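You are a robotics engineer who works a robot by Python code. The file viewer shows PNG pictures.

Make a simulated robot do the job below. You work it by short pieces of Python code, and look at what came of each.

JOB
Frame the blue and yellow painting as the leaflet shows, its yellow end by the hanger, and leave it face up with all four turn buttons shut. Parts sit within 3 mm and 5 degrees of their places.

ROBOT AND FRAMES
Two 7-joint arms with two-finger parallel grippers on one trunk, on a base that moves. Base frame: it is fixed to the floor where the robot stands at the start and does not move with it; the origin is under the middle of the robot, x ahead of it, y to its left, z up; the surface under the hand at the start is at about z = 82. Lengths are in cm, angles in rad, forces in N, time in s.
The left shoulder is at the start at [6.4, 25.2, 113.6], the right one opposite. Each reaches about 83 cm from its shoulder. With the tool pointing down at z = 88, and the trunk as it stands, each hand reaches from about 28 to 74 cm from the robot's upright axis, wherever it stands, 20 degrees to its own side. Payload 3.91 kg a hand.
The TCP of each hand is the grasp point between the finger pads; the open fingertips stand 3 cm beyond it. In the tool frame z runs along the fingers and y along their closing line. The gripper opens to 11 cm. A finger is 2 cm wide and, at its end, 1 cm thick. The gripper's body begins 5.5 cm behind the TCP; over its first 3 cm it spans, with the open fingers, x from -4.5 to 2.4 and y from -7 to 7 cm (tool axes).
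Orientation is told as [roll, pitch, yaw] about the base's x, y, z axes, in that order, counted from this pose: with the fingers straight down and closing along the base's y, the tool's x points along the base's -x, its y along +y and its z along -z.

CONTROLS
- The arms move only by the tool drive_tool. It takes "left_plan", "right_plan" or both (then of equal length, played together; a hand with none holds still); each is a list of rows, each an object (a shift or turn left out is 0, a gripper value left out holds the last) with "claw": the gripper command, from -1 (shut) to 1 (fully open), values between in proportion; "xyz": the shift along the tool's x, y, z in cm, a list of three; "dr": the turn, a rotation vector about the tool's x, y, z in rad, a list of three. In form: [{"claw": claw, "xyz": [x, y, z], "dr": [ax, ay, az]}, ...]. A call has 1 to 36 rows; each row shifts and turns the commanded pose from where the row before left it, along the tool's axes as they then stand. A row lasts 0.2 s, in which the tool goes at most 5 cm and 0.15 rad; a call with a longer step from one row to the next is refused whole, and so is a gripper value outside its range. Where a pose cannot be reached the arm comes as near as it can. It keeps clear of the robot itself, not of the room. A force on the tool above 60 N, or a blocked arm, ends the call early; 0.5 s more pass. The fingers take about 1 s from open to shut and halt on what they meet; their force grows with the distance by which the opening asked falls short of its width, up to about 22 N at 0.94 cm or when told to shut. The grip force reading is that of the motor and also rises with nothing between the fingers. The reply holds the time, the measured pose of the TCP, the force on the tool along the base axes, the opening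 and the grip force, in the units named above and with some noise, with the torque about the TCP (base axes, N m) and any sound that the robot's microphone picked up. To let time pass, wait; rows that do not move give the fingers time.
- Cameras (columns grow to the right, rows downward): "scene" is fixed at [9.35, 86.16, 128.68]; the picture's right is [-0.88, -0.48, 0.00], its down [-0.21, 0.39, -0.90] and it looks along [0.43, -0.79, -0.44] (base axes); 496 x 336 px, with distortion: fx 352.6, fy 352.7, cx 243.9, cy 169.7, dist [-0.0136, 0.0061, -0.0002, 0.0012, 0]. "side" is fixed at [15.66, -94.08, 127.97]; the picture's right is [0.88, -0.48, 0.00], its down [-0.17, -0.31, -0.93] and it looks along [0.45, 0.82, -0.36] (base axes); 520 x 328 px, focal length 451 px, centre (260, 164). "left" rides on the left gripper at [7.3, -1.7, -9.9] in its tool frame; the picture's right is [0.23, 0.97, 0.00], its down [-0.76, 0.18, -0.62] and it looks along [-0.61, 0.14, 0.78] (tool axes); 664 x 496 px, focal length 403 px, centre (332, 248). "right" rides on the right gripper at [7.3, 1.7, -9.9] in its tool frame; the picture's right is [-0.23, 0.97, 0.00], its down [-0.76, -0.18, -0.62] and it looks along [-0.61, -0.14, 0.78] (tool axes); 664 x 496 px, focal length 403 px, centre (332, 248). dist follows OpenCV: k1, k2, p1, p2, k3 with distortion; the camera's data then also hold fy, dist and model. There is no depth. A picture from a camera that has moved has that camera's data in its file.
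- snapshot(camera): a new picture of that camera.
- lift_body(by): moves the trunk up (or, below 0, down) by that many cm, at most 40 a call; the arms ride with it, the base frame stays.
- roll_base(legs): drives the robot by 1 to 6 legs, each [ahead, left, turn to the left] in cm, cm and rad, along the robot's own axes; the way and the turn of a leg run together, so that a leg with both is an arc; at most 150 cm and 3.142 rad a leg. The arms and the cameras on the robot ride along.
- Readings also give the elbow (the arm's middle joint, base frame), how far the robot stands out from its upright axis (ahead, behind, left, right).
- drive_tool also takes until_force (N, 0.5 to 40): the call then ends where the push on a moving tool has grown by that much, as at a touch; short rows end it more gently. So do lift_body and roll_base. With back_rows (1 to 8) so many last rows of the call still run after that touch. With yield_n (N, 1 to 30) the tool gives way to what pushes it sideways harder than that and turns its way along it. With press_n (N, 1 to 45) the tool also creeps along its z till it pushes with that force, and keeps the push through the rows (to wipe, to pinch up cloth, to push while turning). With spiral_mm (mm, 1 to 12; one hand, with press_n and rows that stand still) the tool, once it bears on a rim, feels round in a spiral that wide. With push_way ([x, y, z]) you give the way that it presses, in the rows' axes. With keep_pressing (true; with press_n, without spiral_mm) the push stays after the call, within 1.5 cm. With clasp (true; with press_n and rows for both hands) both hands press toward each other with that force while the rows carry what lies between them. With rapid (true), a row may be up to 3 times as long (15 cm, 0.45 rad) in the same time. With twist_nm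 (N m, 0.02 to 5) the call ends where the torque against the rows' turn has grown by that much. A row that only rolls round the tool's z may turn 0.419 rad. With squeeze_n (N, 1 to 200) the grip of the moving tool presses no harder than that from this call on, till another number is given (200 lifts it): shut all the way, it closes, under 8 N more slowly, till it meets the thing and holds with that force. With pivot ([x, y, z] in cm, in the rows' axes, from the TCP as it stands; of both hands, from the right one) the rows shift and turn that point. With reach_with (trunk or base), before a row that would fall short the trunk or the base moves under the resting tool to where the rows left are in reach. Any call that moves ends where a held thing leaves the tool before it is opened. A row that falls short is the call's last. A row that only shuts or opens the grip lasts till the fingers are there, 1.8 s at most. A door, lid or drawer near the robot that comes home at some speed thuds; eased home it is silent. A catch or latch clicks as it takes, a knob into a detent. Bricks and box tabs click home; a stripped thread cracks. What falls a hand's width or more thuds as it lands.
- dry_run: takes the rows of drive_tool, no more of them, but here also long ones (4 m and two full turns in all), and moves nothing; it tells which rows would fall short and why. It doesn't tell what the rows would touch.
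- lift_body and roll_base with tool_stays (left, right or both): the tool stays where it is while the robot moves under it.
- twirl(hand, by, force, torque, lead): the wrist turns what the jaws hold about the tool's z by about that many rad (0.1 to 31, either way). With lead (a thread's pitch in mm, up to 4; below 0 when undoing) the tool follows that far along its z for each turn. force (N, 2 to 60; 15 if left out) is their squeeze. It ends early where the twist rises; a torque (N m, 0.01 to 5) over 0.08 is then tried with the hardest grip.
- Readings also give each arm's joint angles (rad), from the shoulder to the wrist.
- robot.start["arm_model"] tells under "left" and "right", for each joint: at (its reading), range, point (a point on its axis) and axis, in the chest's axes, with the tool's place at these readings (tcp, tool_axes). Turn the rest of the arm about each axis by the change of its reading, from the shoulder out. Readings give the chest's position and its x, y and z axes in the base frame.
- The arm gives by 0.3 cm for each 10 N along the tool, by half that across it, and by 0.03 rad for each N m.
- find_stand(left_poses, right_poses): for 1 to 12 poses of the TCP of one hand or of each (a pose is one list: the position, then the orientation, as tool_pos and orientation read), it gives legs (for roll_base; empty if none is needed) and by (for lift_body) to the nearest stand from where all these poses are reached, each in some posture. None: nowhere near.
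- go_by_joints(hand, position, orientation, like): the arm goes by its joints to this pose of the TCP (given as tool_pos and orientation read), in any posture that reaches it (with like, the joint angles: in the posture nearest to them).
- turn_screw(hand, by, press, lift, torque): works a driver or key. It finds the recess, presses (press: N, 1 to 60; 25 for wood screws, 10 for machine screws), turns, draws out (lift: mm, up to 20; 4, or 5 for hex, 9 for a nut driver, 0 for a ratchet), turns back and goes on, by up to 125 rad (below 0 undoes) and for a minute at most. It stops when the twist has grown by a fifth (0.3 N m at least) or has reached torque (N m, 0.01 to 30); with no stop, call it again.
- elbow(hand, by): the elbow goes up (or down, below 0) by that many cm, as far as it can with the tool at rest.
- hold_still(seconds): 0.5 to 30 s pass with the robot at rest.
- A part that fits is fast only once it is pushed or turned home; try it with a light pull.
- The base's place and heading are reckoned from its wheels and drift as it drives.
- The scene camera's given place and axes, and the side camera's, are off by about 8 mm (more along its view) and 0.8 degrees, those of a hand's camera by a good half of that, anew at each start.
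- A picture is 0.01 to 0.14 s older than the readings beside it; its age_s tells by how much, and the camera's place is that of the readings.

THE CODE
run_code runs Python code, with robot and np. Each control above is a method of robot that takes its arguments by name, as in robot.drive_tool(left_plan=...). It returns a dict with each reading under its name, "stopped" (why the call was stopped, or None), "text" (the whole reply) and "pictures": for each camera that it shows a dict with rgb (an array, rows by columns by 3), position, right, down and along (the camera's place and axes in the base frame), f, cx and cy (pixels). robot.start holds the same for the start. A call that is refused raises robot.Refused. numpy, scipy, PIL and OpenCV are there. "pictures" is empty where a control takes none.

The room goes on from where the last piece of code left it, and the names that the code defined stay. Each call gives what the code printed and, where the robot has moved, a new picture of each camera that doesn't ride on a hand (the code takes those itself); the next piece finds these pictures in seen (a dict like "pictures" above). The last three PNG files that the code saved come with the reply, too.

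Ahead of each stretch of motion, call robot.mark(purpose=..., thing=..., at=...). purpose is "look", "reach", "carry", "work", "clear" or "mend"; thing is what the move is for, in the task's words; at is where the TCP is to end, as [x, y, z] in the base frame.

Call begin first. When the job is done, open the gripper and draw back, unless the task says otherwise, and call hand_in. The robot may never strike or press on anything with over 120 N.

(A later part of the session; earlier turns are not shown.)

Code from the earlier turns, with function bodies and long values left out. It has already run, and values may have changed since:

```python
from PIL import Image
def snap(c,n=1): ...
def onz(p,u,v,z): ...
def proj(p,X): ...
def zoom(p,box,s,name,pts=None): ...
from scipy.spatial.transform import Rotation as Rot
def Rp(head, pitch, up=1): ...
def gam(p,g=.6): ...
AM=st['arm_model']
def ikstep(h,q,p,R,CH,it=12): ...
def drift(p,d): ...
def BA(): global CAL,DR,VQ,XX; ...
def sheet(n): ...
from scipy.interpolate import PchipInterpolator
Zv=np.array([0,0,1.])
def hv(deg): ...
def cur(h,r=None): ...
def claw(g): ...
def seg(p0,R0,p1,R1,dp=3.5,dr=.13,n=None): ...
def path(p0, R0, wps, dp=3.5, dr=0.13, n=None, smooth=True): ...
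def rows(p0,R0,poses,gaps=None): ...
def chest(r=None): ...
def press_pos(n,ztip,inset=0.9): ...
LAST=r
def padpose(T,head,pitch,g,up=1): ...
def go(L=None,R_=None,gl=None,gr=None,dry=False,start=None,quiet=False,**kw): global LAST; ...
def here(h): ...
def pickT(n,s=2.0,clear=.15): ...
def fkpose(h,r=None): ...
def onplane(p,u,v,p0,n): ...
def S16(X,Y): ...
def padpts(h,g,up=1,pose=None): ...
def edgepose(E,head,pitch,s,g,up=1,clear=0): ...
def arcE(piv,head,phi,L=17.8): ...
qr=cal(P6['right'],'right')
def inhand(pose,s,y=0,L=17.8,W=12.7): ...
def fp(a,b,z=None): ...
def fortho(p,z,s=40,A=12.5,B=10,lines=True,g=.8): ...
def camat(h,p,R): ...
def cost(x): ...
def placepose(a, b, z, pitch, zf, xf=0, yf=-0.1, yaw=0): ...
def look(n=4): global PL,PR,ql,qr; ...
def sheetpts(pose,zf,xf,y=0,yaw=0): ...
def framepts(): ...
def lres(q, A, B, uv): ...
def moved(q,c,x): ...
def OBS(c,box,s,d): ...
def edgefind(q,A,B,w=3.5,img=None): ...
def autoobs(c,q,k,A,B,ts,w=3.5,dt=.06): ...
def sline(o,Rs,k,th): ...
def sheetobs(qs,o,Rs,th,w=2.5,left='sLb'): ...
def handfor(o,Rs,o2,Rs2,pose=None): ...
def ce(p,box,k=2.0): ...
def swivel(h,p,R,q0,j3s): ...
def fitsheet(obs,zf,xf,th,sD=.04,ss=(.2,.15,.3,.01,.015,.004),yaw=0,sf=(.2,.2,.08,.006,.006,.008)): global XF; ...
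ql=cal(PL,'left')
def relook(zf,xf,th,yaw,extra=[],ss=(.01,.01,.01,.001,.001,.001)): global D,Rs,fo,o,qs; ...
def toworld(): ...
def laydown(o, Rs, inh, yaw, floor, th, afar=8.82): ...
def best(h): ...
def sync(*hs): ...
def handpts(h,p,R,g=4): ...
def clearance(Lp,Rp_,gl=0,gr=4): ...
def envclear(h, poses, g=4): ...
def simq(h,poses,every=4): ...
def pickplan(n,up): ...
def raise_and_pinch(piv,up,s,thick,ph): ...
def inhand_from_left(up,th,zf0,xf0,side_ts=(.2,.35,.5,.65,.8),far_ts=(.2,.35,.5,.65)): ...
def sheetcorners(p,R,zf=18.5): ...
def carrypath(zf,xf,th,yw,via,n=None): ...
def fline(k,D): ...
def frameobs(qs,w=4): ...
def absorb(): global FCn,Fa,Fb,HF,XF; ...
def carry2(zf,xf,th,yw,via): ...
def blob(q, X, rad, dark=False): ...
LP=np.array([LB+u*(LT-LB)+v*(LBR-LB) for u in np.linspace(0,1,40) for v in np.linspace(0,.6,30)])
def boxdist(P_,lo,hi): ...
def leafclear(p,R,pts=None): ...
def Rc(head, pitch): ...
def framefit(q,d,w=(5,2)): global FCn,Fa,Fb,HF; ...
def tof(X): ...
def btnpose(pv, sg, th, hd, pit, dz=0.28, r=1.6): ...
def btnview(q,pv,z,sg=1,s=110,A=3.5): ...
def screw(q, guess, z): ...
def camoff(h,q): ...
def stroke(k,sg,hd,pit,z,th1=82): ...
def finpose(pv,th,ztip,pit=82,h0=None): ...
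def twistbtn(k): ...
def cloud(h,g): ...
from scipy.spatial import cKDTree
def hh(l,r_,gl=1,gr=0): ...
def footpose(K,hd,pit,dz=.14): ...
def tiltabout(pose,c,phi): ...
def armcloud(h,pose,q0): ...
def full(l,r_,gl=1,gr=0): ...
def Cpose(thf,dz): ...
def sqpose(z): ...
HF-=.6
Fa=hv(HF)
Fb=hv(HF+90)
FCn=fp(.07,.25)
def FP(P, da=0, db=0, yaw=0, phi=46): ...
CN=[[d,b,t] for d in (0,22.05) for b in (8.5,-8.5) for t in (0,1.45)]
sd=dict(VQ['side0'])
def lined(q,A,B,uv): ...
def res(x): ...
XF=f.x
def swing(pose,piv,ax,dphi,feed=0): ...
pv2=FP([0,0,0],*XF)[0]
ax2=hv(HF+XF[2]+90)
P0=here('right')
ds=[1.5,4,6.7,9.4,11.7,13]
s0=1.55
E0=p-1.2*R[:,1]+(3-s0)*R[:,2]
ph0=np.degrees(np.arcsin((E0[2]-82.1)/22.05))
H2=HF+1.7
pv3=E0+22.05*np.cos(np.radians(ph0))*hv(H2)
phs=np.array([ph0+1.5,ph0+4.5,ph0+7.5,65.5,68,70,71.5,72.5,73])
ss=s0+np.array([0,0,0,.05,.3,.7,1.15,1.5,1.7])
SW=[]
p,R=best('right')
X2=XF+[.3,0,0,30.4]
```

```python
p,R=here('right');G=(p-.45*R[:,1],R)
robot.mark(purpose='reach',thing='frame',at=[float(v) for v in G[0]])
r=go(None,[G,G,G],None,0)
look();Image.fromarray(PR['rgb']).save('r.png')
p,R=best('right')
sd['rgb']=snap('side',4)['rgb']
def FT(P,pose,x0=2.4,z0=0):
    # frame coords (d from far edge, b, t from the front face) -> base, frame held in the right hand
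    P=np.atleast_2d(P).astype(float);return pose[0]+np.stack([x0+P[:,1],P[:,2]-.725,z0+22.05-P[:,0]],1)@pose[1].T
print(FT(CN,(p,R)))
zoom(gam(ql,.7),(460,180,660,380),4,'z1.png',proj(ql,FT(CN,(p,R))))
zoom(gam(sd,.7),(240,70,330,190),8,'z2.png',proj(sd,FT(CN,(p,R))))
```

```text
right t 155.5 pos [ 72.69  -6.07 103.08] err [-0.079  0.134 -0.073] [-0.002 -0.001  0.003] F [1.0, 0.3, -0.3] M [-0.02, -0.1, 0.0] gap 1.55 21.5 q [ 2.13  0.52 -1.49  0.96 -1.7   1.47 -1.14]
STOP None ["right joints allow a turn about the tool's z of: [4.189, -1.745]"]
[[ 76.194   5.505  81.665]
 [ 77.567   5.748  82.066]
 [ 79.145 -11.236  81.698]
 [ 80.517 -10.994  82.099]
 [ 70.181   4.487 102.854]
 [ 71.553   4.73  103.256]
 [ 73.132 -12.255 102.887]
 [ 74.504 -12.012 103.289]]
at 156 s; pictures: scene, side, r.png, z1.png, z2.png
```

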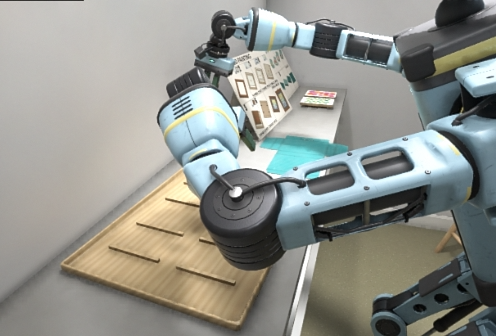

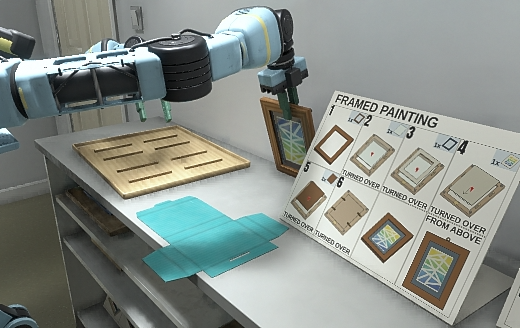

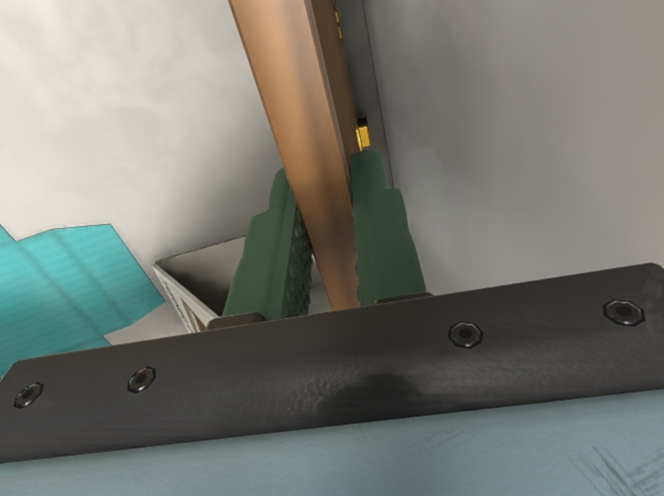

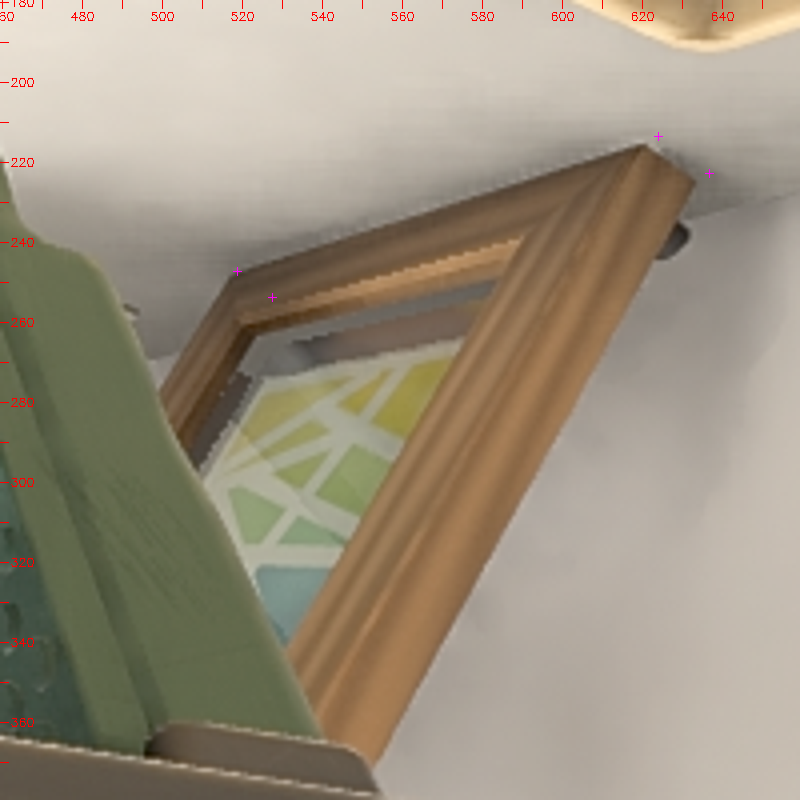

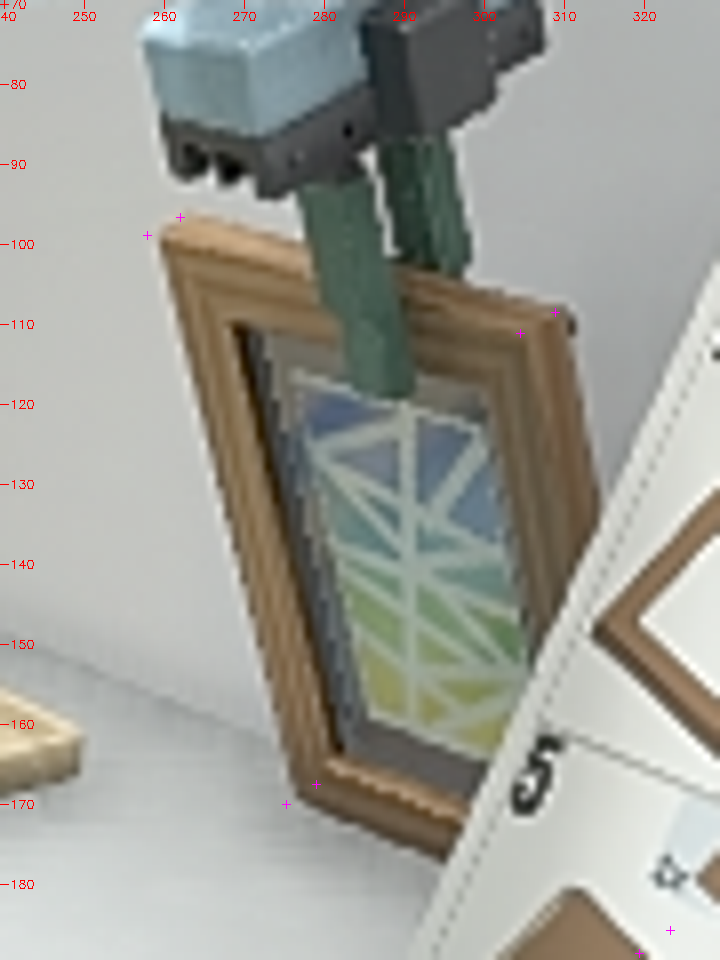

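```python
X0,Z0,TH=2.15,-.4,1.6
def FT(P,pose,x0=None,z0=None):
    x0=X0 if x0 is None else x0;z0=Z0 if z0 is None else z0
    P=np.atleast_2d(P).astype(float);return pose[0]+np.stack([x0+P[:,1],P[:,2]-TH/2,z0+22.05-P[:,0]],1)@pose[1].T
FPTS=np.array([[d,b,t] for d in np.linspace(0,22.05,8) for b in np.linspace(-8.5,8.5,7) for t in (0,TH)]+[[d,b,TH+.8] for d in (.5,21.5) for b in (8,-8)]+[[-1.2,0,TH]])
print('teal',[np.round(tof(onz(ql,u,v,82.1)),1) for u,v in [(193,41),(250,56),(290,72),(345,101),(349,115),(332,175),(377,196)]])
print('tray',[np.round(tof(onz(ql,u,v,82.1)),1) for u,v in [(215,0),(400,85),(630,190)]])
def landpose(C,Hs,As,lift=0):
    R=Rp(Hs,As,-1);foot=C*[1,1,0]+(11.03-.5)*hv(Hs)+(82.1+lift)*Zv
    return foot-FT([.5,0,TH+.8],(np.zeros(3),R))[0],R
def turnpath(C,Hs,As,lift=1.2,n=32,xm=60,peak=84):
    p0,R0=here('right');p1,R1=landpose(C,Hs,As,lift)
    T=[0,.08,.2,.5,.8,.92,1]
    roll=PchipInterpolator(T,[0,0,14,95,170,180,180]);pit=PchipInterpolator([0,.08,.25,.5,.7,.9,1],[74,75,peak-2,peak,75,As+6,As]);hd=PchipInterpolator([0,1],[H2,Hs])
    X=PchipInterpolator([0,.08,.25,.5,.75,1],[p0[0],p0[0]-1.8,65.5,xm,xm-1.5,p1[0]]);Y=PchipInterpolator([0,.08,.25,.6,1],[p0[1],p0[1]-.1,p0[1]+.5,p1[1]-.3,p1[1]])
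    low0=FT(FPTS[:-1],(p0,R0))[:,2].min()
    Lw=PchipInterpolator([0,.08,.25,.5,.8,1],[low0,low0+1.8,85.6,85.6,85.4,82.1+lift])
    u=np.linspace(0,1,n+1)[1:];out=[]
    for t in u:
        R=Rp(float(hd(t)),float(pit(t)),1)@Rot.from_rotvec([0,0,SG*np.radians(roll(t))]).as_matrix()
        z=Lw(t)-FT(FPTS[:-1],(np.zeros(3),R))[:,2].min();out.append((np.array([X(t),Y(t),z]),R))
    return out
SG=1
C1=FCn+3*Fb-.3*Fa
TP=turnpath(C1,10,44)
print('camera side mid',TP[15][1][:,0])
def chk(TP):
    lp,lR=here('left');LC=cKDTree(lp+cloud('left',6)@lR.T);LT=cKDTree(LP)
    print('frame: wall',np.round([((np.array([81,0,0])-FT(FPTS,x))@hv(12.3)).min() for x in TP[::2]],1))
    print('leaflet',np.round([LT.query(FT(FPTS,x))[0].min() for x in TP[::2]],1))
    print('left hand',np.round([LC.query(FT(FPTS,x))[0].min() for x in TP[::2]],1),min(hh((lp,lR),x,6,1.6) for x in TP))
    print('hand leaf',np.min([leafclear(*x) for x in TP],0),envclear('right',TP))
    rr=rows(*here('right'),TP);print('steps',np.round([np.linalg.norm(x['dr']) for x in rr],2),np.round([np.linalg.norm(x['xyz']) for x in rr],1))
chk(TP);simq('right',TP,3);go(None,TP,dry=True);print(np.round([x[0] for x in TP[::3]],1))
```

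```text
teal [array([-28.7,   8.3,  -1.4]), array([-23.4,   9.5,  -1.4]), array([-19.9,   9.7,  -1.4]), array([-14.7,   8.8,  -1.4]), array([-13.9,   7. ,  -1.4]), array([-13.2,  -8.1,  -1.4]), array([-6.7, -9. , -1.4])]
tray [array([-25.8,  14.3,  -1.4]), array([-11.2,  13.8,  -1.4]), array([ 9.6, 13.1, -1.4])]
camera side mid [0.991 0.085 0.104]
frame: wall [ 2.3  4.1  5.9  7.4  7.5  7.2  7.2  7.8  8.3  9.2 10.4 11.5 10.8  9.
  6.7  5. ]
leaflet [ 6.3  6.5  6.9  7.5  8.5 10.2 12.9 16.2 16.1 13.7 11.3 10.   9.5  9.4
  9.3  9.3]
left hand [24.4 23.5 22.7 22.1 22.6 23.9 24.3 22.6 19.8 17.5 16.1 15.6 15.9 15.9
 15.8 15.6] 17.4
hand leaf [ 8.5 16.2 11.6 14.1] wall 3.5 leaflet 9.1
steps [0.   0.01 0.01 0.05 0.08 0.09 0.09 0.11 0.13 0.15 0.16 0.17 0.17 0.17
 0.16 0.15 0.15 0.16 0.16 0.16 0.16 0.15 0.14 0.13 0.12 0.11 0.1  0.09
 0.06 0.04 0.03 0.03] [1.1 1.  1.  1.1 1.2 1.2 1.1 0.9 0.9 0.9 0.9 0.9 0.9 0.8 0.7 0.6 0.5 0.4
 0.3 0.2 0.2 0.3 0.3 0.5 0.7 0.9 1.2 1.2 1.1 1.  0.9 0.9]
0 [ 2.15  0.55 -1.48  1.   -1.69  1.49 -1.12] 0.001 [ 41. -23. 117.]
3 [ 2.18  0.59 -1.48  1.1  -1.66  1.57 -1.01] 0.000 [ 40. -24. 118.]
6 [ 2.21  0.62 -1.48  1.19 -1.59  1.67 -0.7 ] 0.000 [ 40. -25. 119.]
9 [ 2.23  0.65 -1.49  1.3  -1.56  1.7  -0.23] 0.001 [ 39. -26. 119.]
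12 [ 2.24  0.66 -1.49  1.39 -1.52  1.71  0.35] 0.001 [ 39. -26. 119.]
15 [ 2.25  0.65 -1.51  1.45 -1.5   1.71  0.89] 0.000 [ 39. -26. 120.]
18 [ 2.27  0.66 -1.52  1.52 -1.51  1.67  1.41] 0.000 [ 39. -26. 120.]
21 [ 2.28  0.71 -1.54  1.64 -1.58  1.59  1.94] 0.000 [ 38. -28. 120.]
24 [ 2.25  0.78 -1.56  1.81 -1.75  1.47  2.39] 0.000 [ 37. -30. 119.]
27 [ 2.15  0.85 -1.58  1.98 -2.08  1.34  2.73] 0.000 [ 37. -32. 116.]
30 [ 2.04  0.87 -1.58  2.03 -2.31  1.28  2.84] 0.000 [ 36. -32. 114.]
31 [ 2.01  0.87 -1.57  2.03 -2.36  1.26  2.85] 0.000 [ 36. -32. 113.]
every row is in reach
[[ 72.1  -6.3 104. ]
 [ 69.6  -6.2 105.9]
 [ 66.4  -5.9 107.3]
 [ 63.8  -5.1 107.7]
 [ 61.5  -3.6 107.8]
 [ 60.   -1.9 107.8]
 [ 59.2  -1.1 107.9]
 [ 58.6  -0.9 107.5]
 [ 58.5  -0.8 106. ]
 [ 58.9  -0.8 102.8]
 [ 59.6  -0.8  99.9]]
at 156 s; pictures: scene, side
```

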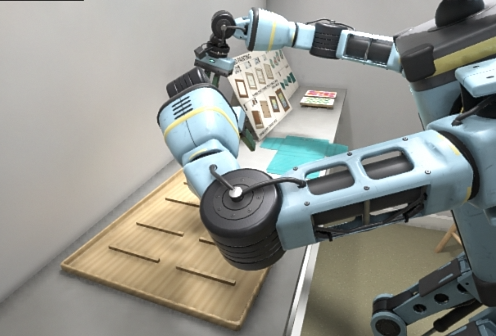

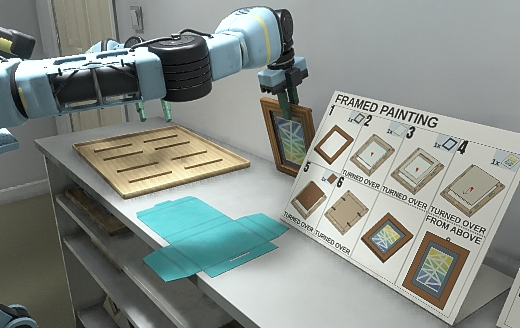

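```python
C1=FCn+2.5*Fb-.6*Fa;HS=10
def lowest(pose,g): 
    c=pose[0]+cloud('right',g)@pose[1].T;t=cloud('right',g);return round(c[t[:,2]<-5.4,2].min()-82.1,1),round(c[t[:,2]>=-5.4,2].min()-82.1,2)
for A1,B1 in [(30,36),(24,34),(18,32)]:
    TP=turnpath(C1,HS,44,n=36)
    DN=[landpose(C1,HS,a,0) for a in np.linspace(44,A1,6)]
    ft=C1*[1,1,0]+10.53*hv(HS)+82.1*Zv
    def nearE(ph): 
        ph=np.radians(ph);return ft+21.55*(-np.cos(ph)*hv(HS)+np.sin(ph)*Zv)+.8*(np.sin(ph)*hv(HS)+np.cos(ph)*Zv)
    D2=[edgepose(nearE(A1*(1-t)),HS,A1+(B1-A1)*t,3.4*min(1,(1-t)*3),5,-1) for t in np.linspace(.1,1,8)]
    print(A1,B1,[lowest(x,1.6) for x in DN[-1:]],[lowest(x,5) for x in D2])
    q=LAST['right_joint angles']
    for i,(p,R) in enumerate(TP+DN+D2):
        q,e,pts=ikstep('right',q,p,R,chest())
        if i>=35 and i%2==1: print(i,np.round(q,2),'%.3f'%e,np.round(pts[3]),np.round(pts[5]),np.round(p,1))
    go(None,TP[1::2]+DN+D2,dry=True)
```

```text
30 36 [(np.float64(8.6), np.float64(8.9))] [(np.float64(9.2), np.float64(7.9)), (np.float64(8.0), np.float64(6.58)), (np.float64(6.8), np.float64(5.22)), (np.float64(5.5), np.float64(3.82)), (np.float64(4.2), np.float64(2.39)), (np.float64(3.3), np.float64(1.38)), (np.float64(2.7), np.float64(0.67)), (np.float64(2.2), np.float64(-0.01))]
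35 [ 2.01  0.89 -1.58  2.04 -2.36  1.26  2.85] 0.001 [ 36. -33. 113.] [ 46.  -4. 112.] [59.7 -1.3 99.1]
37 [ 1.94  0.91 -1.57  2.09 -2.49  1.25  2.91] 0.000 [ 35. -33. 111.] [ 45.  -4. 110.] [59.  -1.4 97.2]
39 [ 1.82  0.94 -1.54  2.17 -2.7   1.26  2.98] 0.000 [ 34. -34. 109.] [ 42.  -4. 107.] [57.6 -1.7 95.7]
41 [ 1.55  0.95 -1.36  2.22 -2.84  1.29  2.95] 0.095 [ 33. -35. 104.] [ 40.  -5. 104.] [56.4 -1.9 94.1]
43 [ 1.37  0.98 -1.15  2.22 -2.84  1.26  2.84] 0.077 [ 30. -36. 102.] [ 40.  -7. 103.] [56.4 -4.1 93.2]
45 [ 1.2   0.95 -1.04  2.22 -2.84  1.26  2.78] 0.135 [ 28. -36.  99.] [ 40.  -7. 101.] [55.4 -4.2 90.5]
47 [ 1.07  0.93 -0.97  2.23 -2.84  1.26  2.75] 0.184 [ 27. -36.  97.] [39. -7. 99.] [54.2 -4.5 88.1]
49 [ 0.96  0.94 -0.91  2.28 -2.84  1.28  2.73] 0.219 [ 25. -36.  96.] [37. -7. 98.] [51.8 -4.9 86.7]
right hand would fall short: row 24, 26, 27, 28, 29, 30, 31, 32 (row 24: joint 5, 7 at its end (1 is at the shoulder); short by 0.5 cm and 0.017 rad; another posture of the arm reaches the last pose; with reach_with the robot looks for a place from which the rows are in reach)
24 34 [(np.float64(5.9), np.float64(7.2))] [(np.float64(6.8), np.float64(6.33)), (np.float64(5.8), np.float64(5.2)), (np.float64(4.9), np.float64(4.04)), (np.float64(3.9), np.float64(2.87)), (np.float64(2.9), np.float64(1.68)), (np.float64(2.3), np.float64(0.89)), (np.float64(2.1), np.float64(0.41)), (np.float64(1.8), np.float64(-0.03))]
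35 [ 2.01  0.89 -1.58  2.04 -2.36  1.26  2.85] 0.001 [ 36. -33. 113.] [ 46.  -4. 112.] [59.7 -1.3 99.1]
37 [ 1.92  0.92 -1.58  2.11 -2.53  1.25  2.93] 0.000 [ 35. -33. 111.] [ 44.  -4. 109.] [58.7 -1.5 96.9]
39 [ 1.67  0.95 -1.44  2.2  -2.84  1.28  2.98] 0.000 [ 33. -34. 106.] [ 41.  -5. 105.] [56.8 -1.8 94.7]
41 [ 1.37  0.95 -1.28  2.27 -2.84  1.3   2.98] 0.370 [ 31. -35. 101.] [ 37.  -5. 100.] [55.2 -2.1 92.2]
43 [ 1.22  0.98 -1.1   2.26 -2.84  1.24  2.87] 0.298 [ 28. -36. 100.] [ 38.  -7. 101.] [55.6 -4.2 91.8]
45 [ 1.08  0.94 -0.99  2.24 -2.84  1.23  2.8 ] 0.299 [ 27. -36.  97.] [38. -7. 99.] [55.  -4.3 89.5]
47 [ 0.98  0.91 -0.9   2.24 -2.84  1.23  2.74] 0.296 [ 25. -35.  95.] [38. -7. 98.] [54.  -4.5 87.5]
49 [ 0.88  0.91 -0.84  2.3  -2.84  1.27  2.7 ] 0.285 [ 24. -36.  94.] [36. -8. 98.] [51.7 -4.9 86.7]
right hand would fall short: row 23, 24, 25, 26, 27, 28, 29, 30, 31, 32 (row 23: joint 5, 7 at its end (1 is at the shoulder); short by 1.2 cm and 0.052 rad; another posture of the arm reaches the last pose; with reach_with the robot looks for a place from which the rows are in reach)
18 32 [(np.float64(3.1), np.float64(5.42))] [(np.float64(4.2), np.float64(4.71)), (np.float64(3.6), np.float64(3.79)), (np.float64(3.0), np.float64(2.86)), (np.float64(2.3), np.float64(1.92)), (np.float64(1.7), np.float64(0.98)), (np.float64(1.4), np.float64(0.41)), (np.float64(1.4), np.float64(0.15)), (np.float64(1.5), np.float64(-0.05))]
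35 [ 2.01  0.89 -1.58  2.04 -2.36  1.26  2.85] 0.001 [ 36. -33. 113.] [ 46.  -4. 112.] [59.7 -1.3 99.1]
37 [ 1.91  0.92 -1.59  2.13 -2.57  1.25  2.95] 0.000 [ 35. -34. 111.] [ 44.  -4. 109.] [58.4 -1.5 96.6]
39 [ 1.52  0.95 -1.36  2.23 -2.84  1.29  2.97] 0.167 [ 32. -35. 104.] [ 39.  -5. 103.] [56.1 -1.9 93.6]
41 [ 1.17  0.94 -1.2   2.32 -2.84  1.3   2.98] 0.641 [ 28. -35.  98.] [34. -5. 98.] [54.3 -2.2 90.2]
43 [ 0.99  0.94 -0.94  2.3  -2.84  1.21  2.83] 0.517 [ 25. -36.  96.] [36. -7. 98.] [54.9 -4.3 90.2]
45 [ 0.82  0.84 -0.74  2.26 -2.84  1.19  2.66] 0.457 [ 23. -34.  92.] [37. -7. 97.] [54.6 -4.4 88.5]
47 [ 0.71  0.76 -0.61  2.26 -2.84  1.2   2.52] 0.403 [ 21. -33.  90.] [37. -7. 97.] [53.8 -4.5 87. ]
49 [ 0.65  0.75 -0.56  2.31 -2.84  1.25  2.47] 0.354 [ 20. -33.  89.] [35. -8. 97.] [51.6 -4.9 86.6]
right hand would fall short: row 22, 23, 24, 25, 26, 27, 28, 29, 30, 31, 32 (row 22: joint 5, 7 at its end (1 is at the shoulder); short by 1.1 cm and 0.052 rad; another posture of the arm reaches the last pose; with reach_with the robot looks for a place from which the rows are in reach)
at 156 s; pictures: scene, side
```

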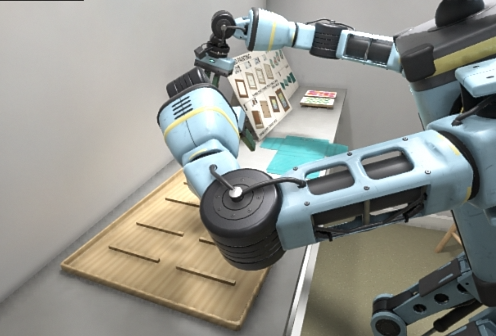

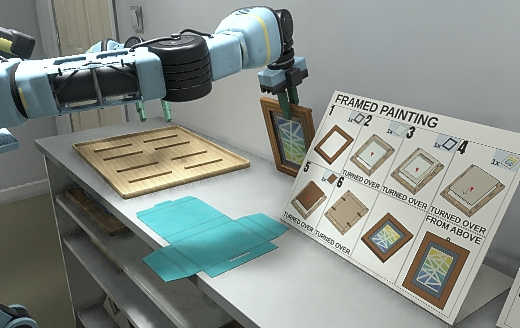

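```python
C1=FCn+2.7*Fb-.2*Fa;HS=12.5
ft=C1*[1,1,0]+10.53*hv(HS)+82.1*Zv
def nearE(ph): 
    ph=np.radians(ph);return ft+X0*hv(HS+90)+21.55*(-np.cos(ph)*hv(HS)+np.sin(ph)*Zv)+.8*(np.sin(ph)*hv(HS)+np.cos(ph)*Zv)
for A1,B1 in [(38,44),(40,47),(42,50)]:
    TP=turnpath(C1,HS,44,n=36)
    DN=[landpose(C1,HS,a,0) for a in np.linspace(44,A1,2)]
    D2=[edgepose(nearE(A1*(1-t)),HS,A1+(B1-A1)*t,3.4*min(1,(1-t)*5),5.5,-1) for t in np.linspace(.1,1,10)]
    print(A1,B1,[lowest(x,5.5)[1] for x in D2])
    q=LAST['right_joint angles']
    for i,(p,R) in enumerate(TP+DN+D2):
        q,e,pts=ikstep('right',q,p,R,chest())
        if i>=35 and i%2==1: print(i,np.round(q,2),'%.3f'%e,np.round(pts[3]),np.round(pts[5]),np.round(p,1))
    go(None,TP[1::2]+DN+D2,dry=True)
chk(TP)
```

```text
38 44 [np.float64(9.87), np.float64(8.67), np.float64(7.42), np.float64(6.12), np.float64(4.79), np.float64(3.42), np.float64(2.02), np.float64(0.6), np.float64(0.33), np.float64(0.08)]
35 [ 2.    0.9  -1.57  2.03 -2.35  1.22  2.8 ] 0.001 [ 36. -33. 113.] [ 47.  -4. 112.] [60.1 -1.2 99.1]
37 [ 1.89  0.94 -1.58  2.13 -2.59  1.2   2.92] 0.000 [ 35. -34. 110.] [ 44.  -5. 108.] [58.5 -1.5 96.4]
39 [ 1.87  0.95 -1.56  2.13 -2.58  1.21  2.91] 0.001 [ 34. -34. 110.] [ 44.  -5. 108.] [58.1 -1.6 95.6]
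41 [ 1.8   0.96 -1.57  2.16 -2.64  1.21  2.93] 0.001 [ 34. -35. 109.] [ 43.  -5. 105.] [56.8 -1.9 93. ]
43 [ 1.73  0.96 -1.57  2.16 -2.69  1.2   2.95] 0.001 [ 34. -35. 107.] [ 42.  -5. 103.] [55.8 -2.2 90.3]
45 [ 1.66  0.95 -1.57  2.14 -2.74  1.18  2.96] 0.001 [ 33. -35. 106.] [ 42.  -5. 100.] [55.2 -2.3 87.5]
47 [ 1.62  0.99 -1.56  2.22 -2.76  1.23  2.98] 0.001 [ 32. -35. 105.] [ 39.  -6. 100.] [52.5 -2.9 87. ]
every row is in reach
40 47 [np.float64(10.34), np.float64(9.1), np.float64(7.8), np.float64(6.45), np.float64(5.06), np.float64(3.62), np.float64(2.15), np.float64(0.66), np.float64(0.38), np.float64(0.12)]
35 [ 2.    0.9  -1.57  2.03 -2.35  1.22  2.8 ] 0.001 [ 36. -33. 113.] [ 47.  -4. 112.] [60.1 -1.2 99.1]
37 [ 1.92  0.93 -1.57  2.1  -2.52  1.2   2.88] 0.000 [ 35. -34. 111.] [ 45.  -5. 109.] [59.  -1.4 96.9]
39 [ 1.89  0.93 -1.56  2.11 -2.51  1.21  2.87] 0.001 [ 35. -34. 110.] [ 45.  -5. 109.] [58.5 -1.6 96. ]
41 [ 1.83  0.95 -1.56  2.13 -2.56  1.21  2.9 ] 0.001 [ 34. -34. 109.] [ 43.  -5. 106.] [57.  -1.9 93.3]
43 [ 1.76  0.95 -1.57  2.14 -2.61  1.2   2.92] 0.001 [ 34. -34. 108.] [ 43.  -5. 104.] [56.  -2.1 90.5]
45 [ 1.69  0.94 -1.58  2.12 -2.66  1.19  2.93] 0.001 [ 34. -34. 106.] [ 42.  -5. 101.] [55.3 -2.3 87.5]
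47 [ 1.65  0.98 -1.56  2.2  -2.67  1.23  2.95] 0.001 [ 33. -35. 106.] [ 40.  -6. 101.] [52.7 -2.8 87. ]
every row is in reach
42 50 [np.float64(10.8), np.float64(9.52), np.float64(8.18), np.float64(6.78), np.float64(5.33), np.float64(3.83), np.float64(2.3), np.float64(0.73), np.float64(0.44), np.float64(0.16)]
35 [ 2.    0.9  -1.57  2.03 -2.35  1.22  2.8 ] 0.001 [ 36. -33. 113.] [ 47.  -4. 112.] [60.1 -1.2 99.1]
37 [ 1.94  0.92 -1.56  2.07 -2.45  1.21  2.84] 0.000 [ 35. -33. 111.] [ 46.  -4. 110.] [59.5 -1.3 97.4]
39 [ 1.91  0.92 -1.54  2.07 -2.44  1.22  2.83] 0.000 [ 35. -34. 111.] [ 45.  -4. 110.] [58.9 -1.5 96.4]
41 [ 1.84  0.94 -1.54  2.11 -2.49  1.23  2.86] 0.001 [ 35. -34. 109.] [ 44.  -5. 107.] [57.3 -1.8 93.7]
43 [ 1.77  0.94 -1.55  2.12 -2.53  1.22  2.88] 0.001 [ 34. -34. 108.] [ 43.  -5. 105.] [56.1 -2.1 90.7]
45 [ 1.7   0.93 -1.55  2.1  -2.58  1.2   2.89] 0.000 [ 34. -34. 106.] [ 43.  -5. 102.] [55.4 -2.2 87.6]
47 [ 1.66  0.96 -1.54  2.17 -2.59  1.24  2.9 ] 0.001 [ 33. -35. 106.] [ 41.  -5. 102.] [53.  -2.8 87. ]
every row is in reach
frame: wall [ 2.2  3.8  5.5  7.   7.7  7.4  7.3  7.3  7.9  8.4  9.   9.9 10.9 11.2
  9.8  8.1  6.7  5.2]
leaflet [ 6.3  6.5  6.8  7.2  7.9  9.  10.7 13.2 16.  16.  13.9 11.7 10.2  9.5
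  9.2  9.2  9.1  9.1]
left hand [24.5 23.7 22.8 22.2 22.1 22.9 24.2 24.3 22.8 20.4 18.3 16.9 16.1 16.
 16.2 16.2 16.1 16. ] 18.1
hand leaf [ 8.5 16.  11.6 14. ] wall 3.4 leaflet 9.1
steps [0.   0.01 0.01 0.03 0.06 0.08 0.08 0.08 0.1  0.12 0.13 0.14 0.14 0.15
 0.15 0.15 0.14 0.13 0.13 0.14 0.14 0.14 0.14 0.14 0.13 0.12 0.11 0.11
 0.1  0.09 0.08 0.07 0.04 0.03 0.03 0.02] [0.9 0.9 0.9 1.  1.1 1.1 1.1 1.  0.8 0.8 0.8 0.8 0.8 0.8 0.8 0.7 0.6 0.5
 0.4 0.4 0.3 0.2 0.2 0.2 0.2 0.3 0.4 0.6 0.8 1.  1.1 1.  0.9 0.8 0.8 0.8]
at 156 s; pictures: scene, side
```

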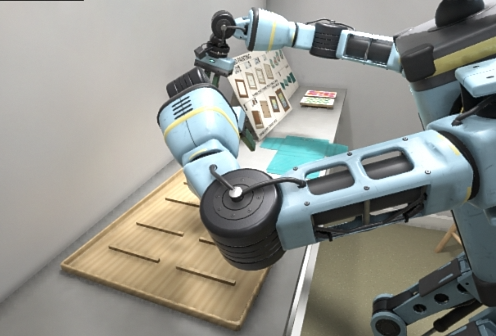

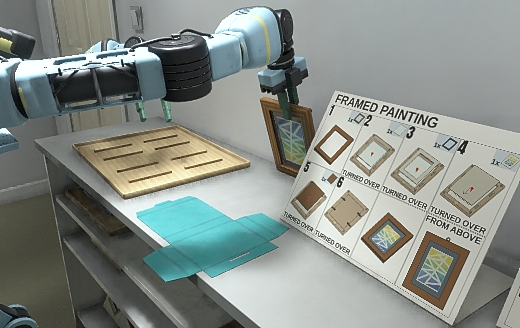

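```python
TPf=turnpath(C1,HS,45,lift=1.5,n=360)
allp=[here('right')]+TPf
w=[np.hypot(np.linalg.norm(b[0]-a[0])/1.5,Rot.from_matrix(a[1].T@b[1]).magnitude()/.13) for a,b in zip(allp[:-1],allp[1:])]
cw=np.cumsum(w);v=np.r_[.5,.8,np.ones(31),.85,.65,.4];tt=np.cumsum(v)/v.sum()*cw[-1]
TP=[TPf[min(359,int(np.searchsorted(cw,t)))] for t in tt]
chk(TP)
rr=rows(*here('right'),TP);assert max(np.linalg.norm(x['dr']) for x in rr)<.149
d=robot.dry_run(right_plan=rr)['text'];print(d);assert 'every row' in d
robot.mark(purpose='carry',thing='frame',at=[float(v) for v in TP[-1][0]])
r=go(None,TP)
look();Image.fromarray(PR['rgb']).save('r.png')
p,R=best('right');sd['rgb']=snap('side',4)['rgb']
zoom(gam(ql,.7),(350,140,660,380),4,'z1.png',proj(ql,FT(CN,(p,R))))
zoom(gam(sd,.7),(200,90,320,200),8,'z2.png',proj(sd,FT(CN,(p,R))))
```

```text
frame: wall [ 2.1  4.4  6.3  7.6  7.6  7.3  7.3  7.3  7.7  8.2  8.7  9.4 10.4 11.3
 10.7  8.9  7.1  5. ]
leaflet [ 6.3  6.6  7.   7.5  8.4  9.6 11.1 13.2 15.5 16.4 14.8 12.7 11.   9.8
  9.3  9.2  9.1  9.1]
left hand [24.5 23.3 22.5 22.  22.5 23.4 24.4 24.3 23.2 21.  19.  17.4 16.4 15.9
 16.1 16.1 16.1 16.1] 18.3
hand leaf [ 8.4 16.  11.6 13.9] wall 3.3 leaflet 9.1
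steps [0.   0.01 0.02 0.06 0.08 0.09 0.08 0.11 0.11 0.12 0.11 0.11 0.12 0.12
 0.12 0.12 0.11 0.12 0.13 0.12 0.13 0.13 0.13 0.13 0.12 0.13 0.12 0.13
 0.11 0.1  0.1  0.08 0.07 0.05 0.03 0.02] [0.7 1.2 1.4 1.3 1.2 1.2 1.  0.9 0.7 0.7 0.7 0.7 0.7 0.6 0.6 0.6 0.5 0.5
 0.5 0.4 0.3 0.2 0.2 0.2 0.2 0.2 0.3 0.5 0.7 0.8 1.1 1.1 1.2 1.1 0.9 0.5]
every row is in reach
right t 163.1 pos [60.16 -1.12 99.49] err [-0.167  0.027 -0.197] [-0.     0.001  0.003] F [-0.5, -0.1, -2.7] M [0.01, 0.23, -0.01] gap 1.55 22.3 q [ 1.99  0.89 -1.52  2.01 -2.31  1.24  2.76]
STOP None ["right joints allow a turn about the tool's z of: [1.047, -6.283]"]
at 163 s; pictures: scene, side, r.png, z1.png, z2.png
```

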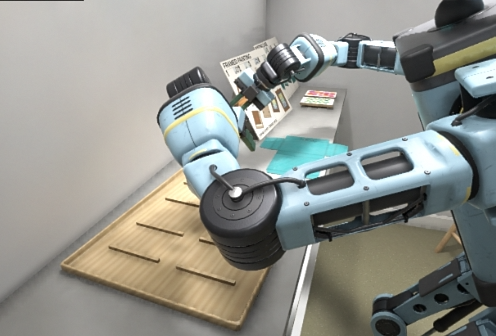

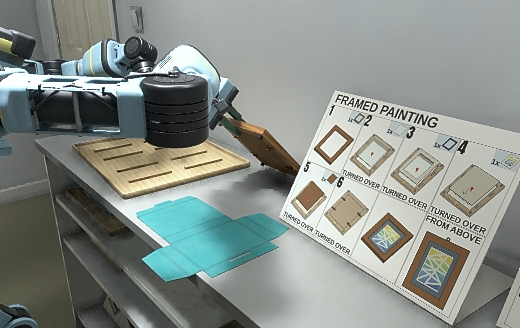

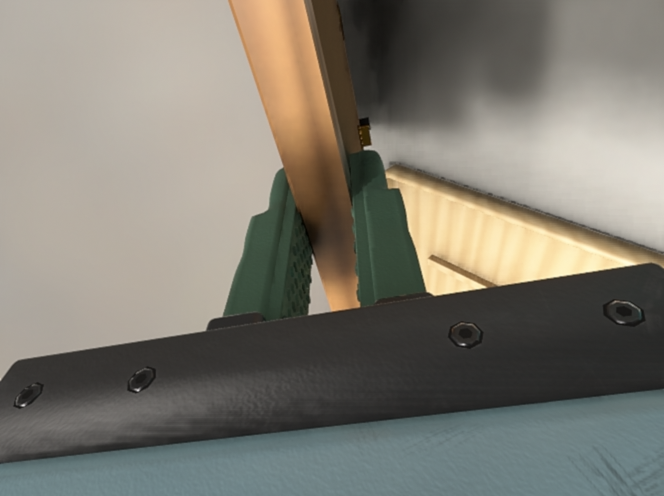

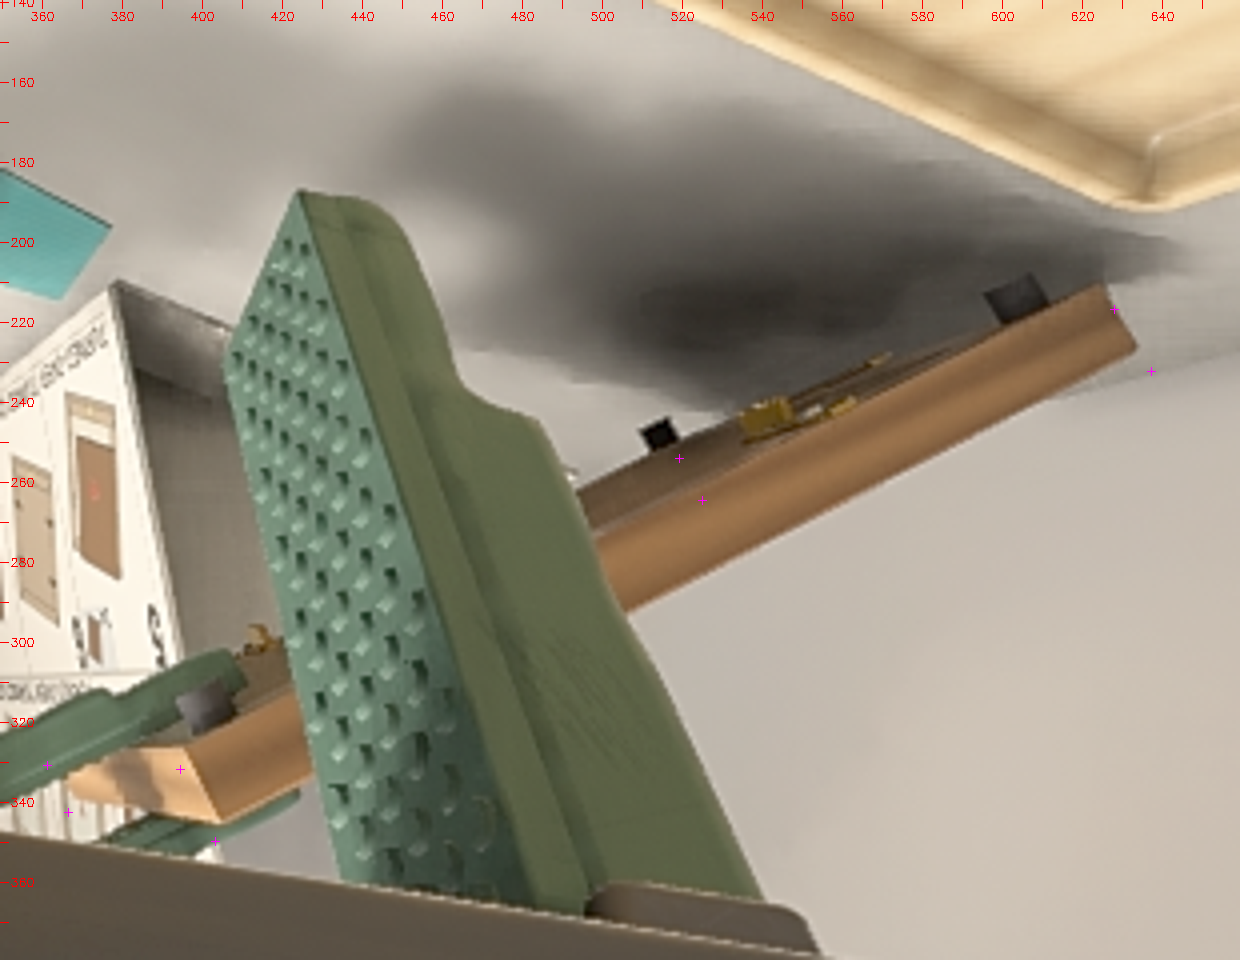

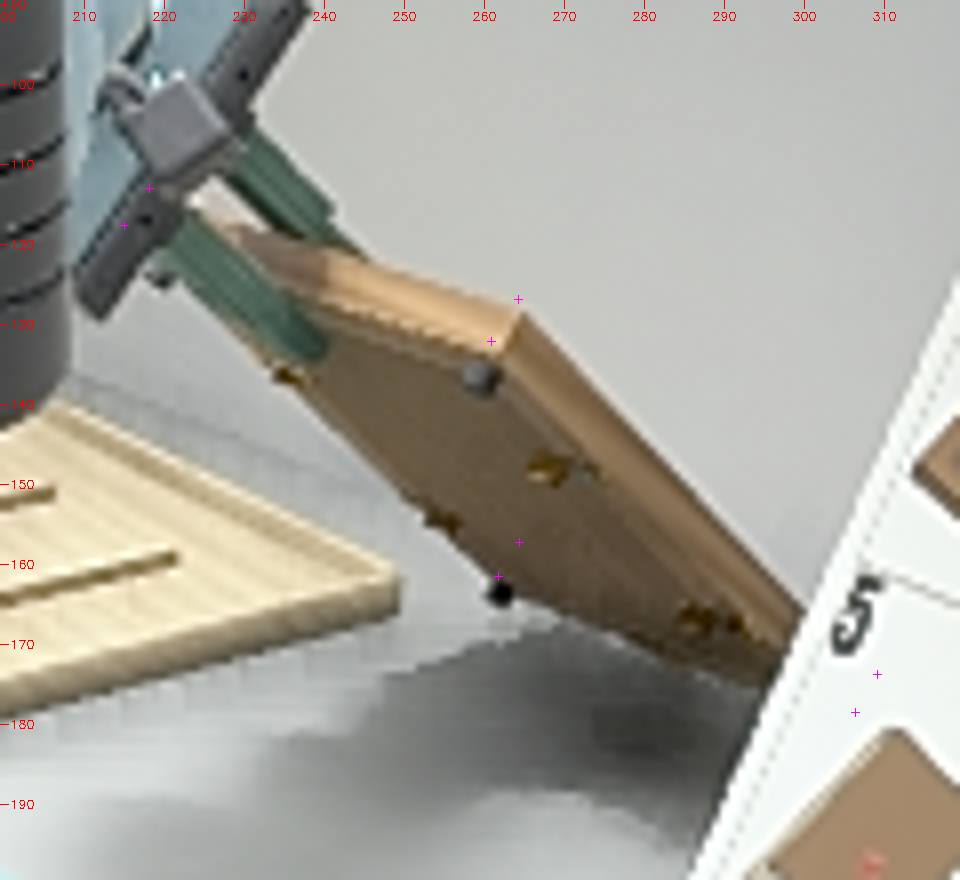

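```python
A1=41.5;B1=49;GO=6.5;S0=3.4
DN=[landpose(C1,HS,a,l) for a,l in [(44,1.0),(42.7,.5),(A1,.15)]]
def lowpose(ph,s,g=GO,fw=0):
    be=A1+(B1-A1)*np.clip((35-ph)/28,0,1);return edgepose(nearE(ph)+.15*Zv+fw*hv(HS),HS,be,s,g,-1)
print(np.round(DN[-1][0]-lowpose(A1,S0,1.6)[0],2))
gs=[1.9,3.0,4.2,5.4,GO]
OP=[lowpose(A1-np.degrees((g-1.6)/2/21.55),S0,g) for g in gs]
phs=[32.7,30,27,24,21,18.5,17]
LO=[lowpose(ph,S0,fw=.4*(35-ph)/18) for ph in phs]
PO=DN+OP+LO;GS=[0,0,0]+gs+[GO]*len(LO)
print(np.round([x[0] for x in PO],2))
d=robot.dry_run(right_plan=rows(*here('right'),PO+[lowpose(7,S0),lowpose(.2,0)]))['text'];print(d);assert 'every row' in d
robot.mark(purpose='carry',thing='frame',at=[float(v) for v in PO[-1][0]])
r=go(None,PO,None,GS)
look();Image.fromarray(PR['rgb']).save('r.png')
p,R=best('right');sd['rgb']=snap('side',4)['rgb']
zoom(gam(ql,.7),(300,130,660,330),3,'z1.png',proj(ql,p+np.array([[x,3.25,z] for x in (1,-1) for z in (0,3)])@R.T))
zoom(gam(qr,.7),(280,80,520,300),4,'z.png',[proj(qr,p+R@np.array([x,3.25,z])) for x in (1,-1) for z in (-1,0,1,2,3)])
```

```text
[0. 0. 0.]
[[60.05 -1.21 98.94]
 [59.71 -1.28 98.12]
 [59.39 -1.35 97.46]
 [59.39 -1.35 97.47]
 [59.38 -1.36 97.47]
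 [59.39 -1.36 97.47]
 [59.4  -1.35 97.45]
 [59.43 -1.35 97.43]
 [59.01 -1.44 96.71]
 [58.55 -1.54 95.83]
 [58.08 -1.65 94.82]
 [57.66 -1.74 93.79]
 [57.29 -1.82 92.72]
 [57.03 -1.88 91.82]
 [56.89 -1.91 91.27]]
every row is in reach
right t 167.0 pos [56.81 -1.78 91.2 ] err [-0.077  0.129 -0.071] [ 0.    -0.002  0.004] F [0.1, 1.1, -0.6] M [0.02, -0.03, 0.0] gap 6.46 0.5 q [ 1.84  0.93 -1.62  2.1  -2.52  1.19  2.9 ]
STOP None ["right joints allow a turn about the tool's z of: [0.873, -6.283]"]
at 167 s; pictures: scene, side, r.png, z1.png, z.png
```

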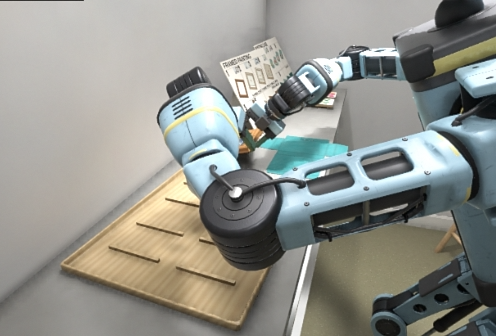

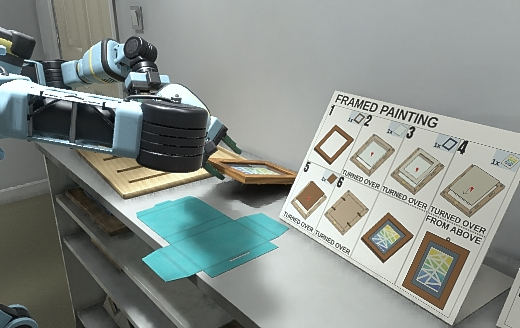

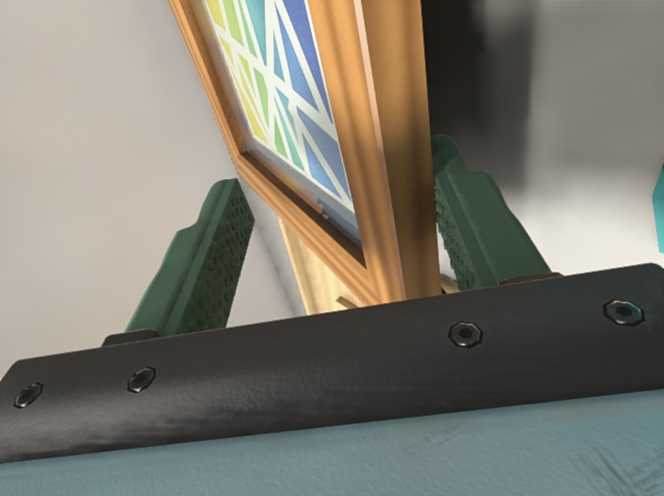

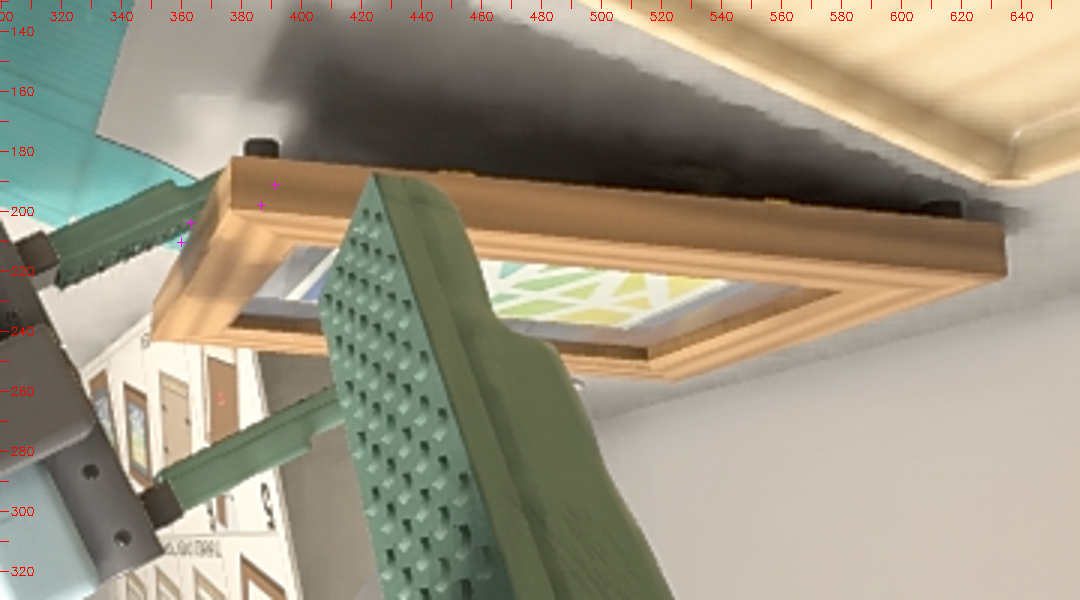

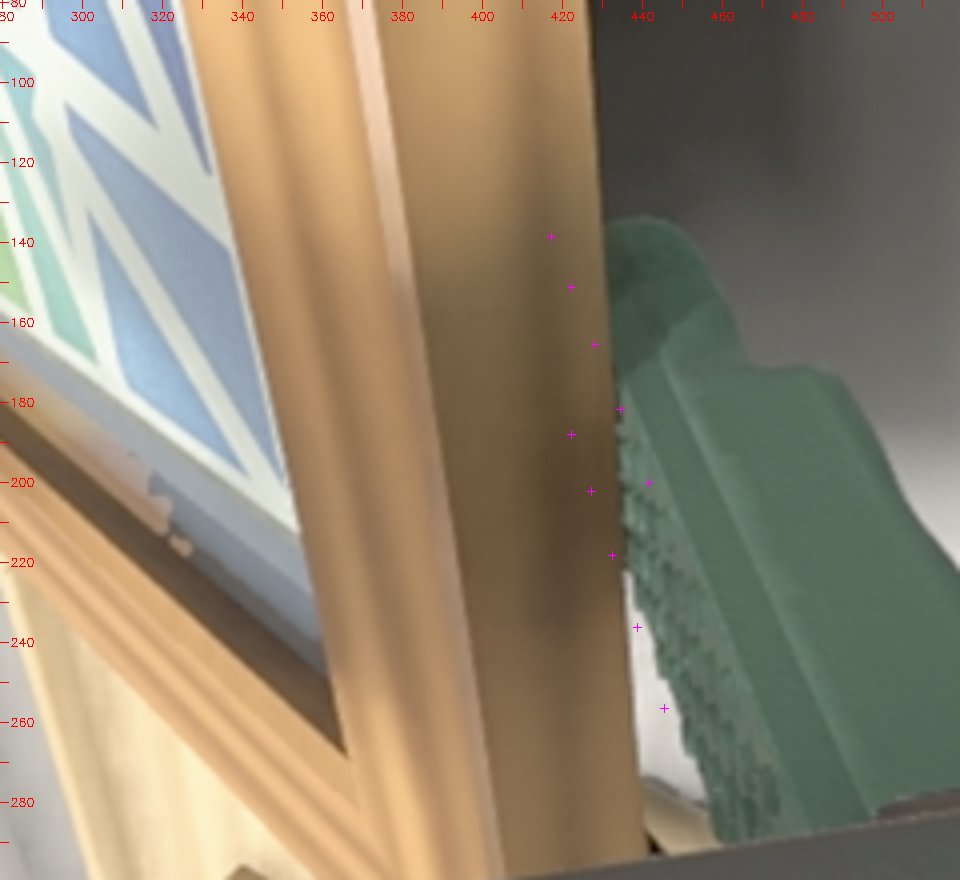

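```python
p,R=here('right');s1=2.5
E1=p+GO/2*R[:,1]+(3-s1)*R[:,2];Lr=np.hypot(21.55,.8);h1=E1[2]-82.1-.07;be1=np.degrees(np.arcsin(-R[2,2]))
piv=E1+np.sqrt(Lr**2-h1**2)*hv(HS);piv[2]=82.1
Eh=lambda h:piv-np.sqrt(Lr**2-h**2)*hv(HS)+h*Zv
B2=51;htip=.2+np.cos(np.radians(B2));hlow=htip+s1*np.sin(np.radians(B2));print(h1,be1,htip,hlow,piv,Eh(.8))
PO=[]
for t,s in zip([.15,.37,.6,.8,.93],[2.5,2.5,2.5,2.45,2.3]):
    be=be1+(B2-be1)*t;ht=(h1-s1*np.sin(np.radians(be1)))*(1-t)+htip*t
    PO.append(edgepose(Eh(ht+s*np.sin(np.radians(be))),HS,be,s,GO,-1))
for s in [2.0,1.6,1.2,.85,.55,.25,0]:
    PO.append(edgepose(Eh(htip+s*np.sin(np.radians(B2))),HS,B2,s,GO,-1))
for b in (.25,.6): PO.append((edgepose(Eh(htip),HS,B2,0,GO,-1)[0]-b*hv(HS),PO[-1][1]))
print(np.round([x[0] for x in PO],2),[float(lowest(x,GO)[1]) for x in PO],tof(Eh(.8)-1.4*hv(HS)))
d=robot.dry_run(right_plan=rows(*here('right'),PO))['text'];print(d);assert 'every row' in d
robot.mark(purpose='carry',thing='frame',at=[float(v) for v in PO[-1][0]])
r=go(None,PO)
look();Image.fromarray(PR['rgb']).save('r.png')
p,R=best('right');sd['rgb']=snap('side',4)['rgb']
zoom(gam(ql,.7),(300,90,660,290),3,'z1.png',proj(ql,p+np.array([[x,3.25,z] for x in (1,-1) for z in (0,3)])@R.T))
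zoom(gam(sd,.7),(190,130,310,210),8,'z2.png')
```

```text
6.494751105262843 46.32142857142857 0.8293203910498375 2.7721852946922647 [75.005  2.107 82.1  ] [53.966 -2.557 82.9  ]
[[56.75 -1.94 90.62]
 [56.59 -1.98 89.76]
 [56.45 -2.01 88.87]
 [56.32 -2.04 88.09]
 [56.16 -2.07 87.58]
 [55.93 -2.12 87.31]
 [55.65 -2.18 87.31]
 [55.38 -2.24 87.31]
 [55.15 -2.3  87.31]
 [54.95 -2.34 87.31]
 [54.75 -2.38 87.31]
 [54.59 -2.42 87.31]
 [54.35 -2.47 87.31]
 [54.   -2.55 87.31]] [3.43, 2.59, 1.72, 0.96, 0.47, 0.2, 0.2, 0.2, 0.2, 0.2, 0.2, 0.2, 0.2, 0.2] [-11.541   3.988  -0.62 ]
every row is in reach
right t 170.1 pos [53.95 -2.58 87.26] err [-0.054 -0.032 -0.046] [-0.002 -0.009 -0.001] F [-0.5, -0.2, -0.4] M [-0.01, -0.01, 0.02] gap 6.43 0.0 q [ 1.72  0.94 -1.58  2.13 -2.54  1.22  2.9 ]
STOP None ["right joints allow a turn about the tool's z of: [0.873, -6.283]"]
at 170 s; pictures: scene, side, r.png, z1.png, z2.png
```

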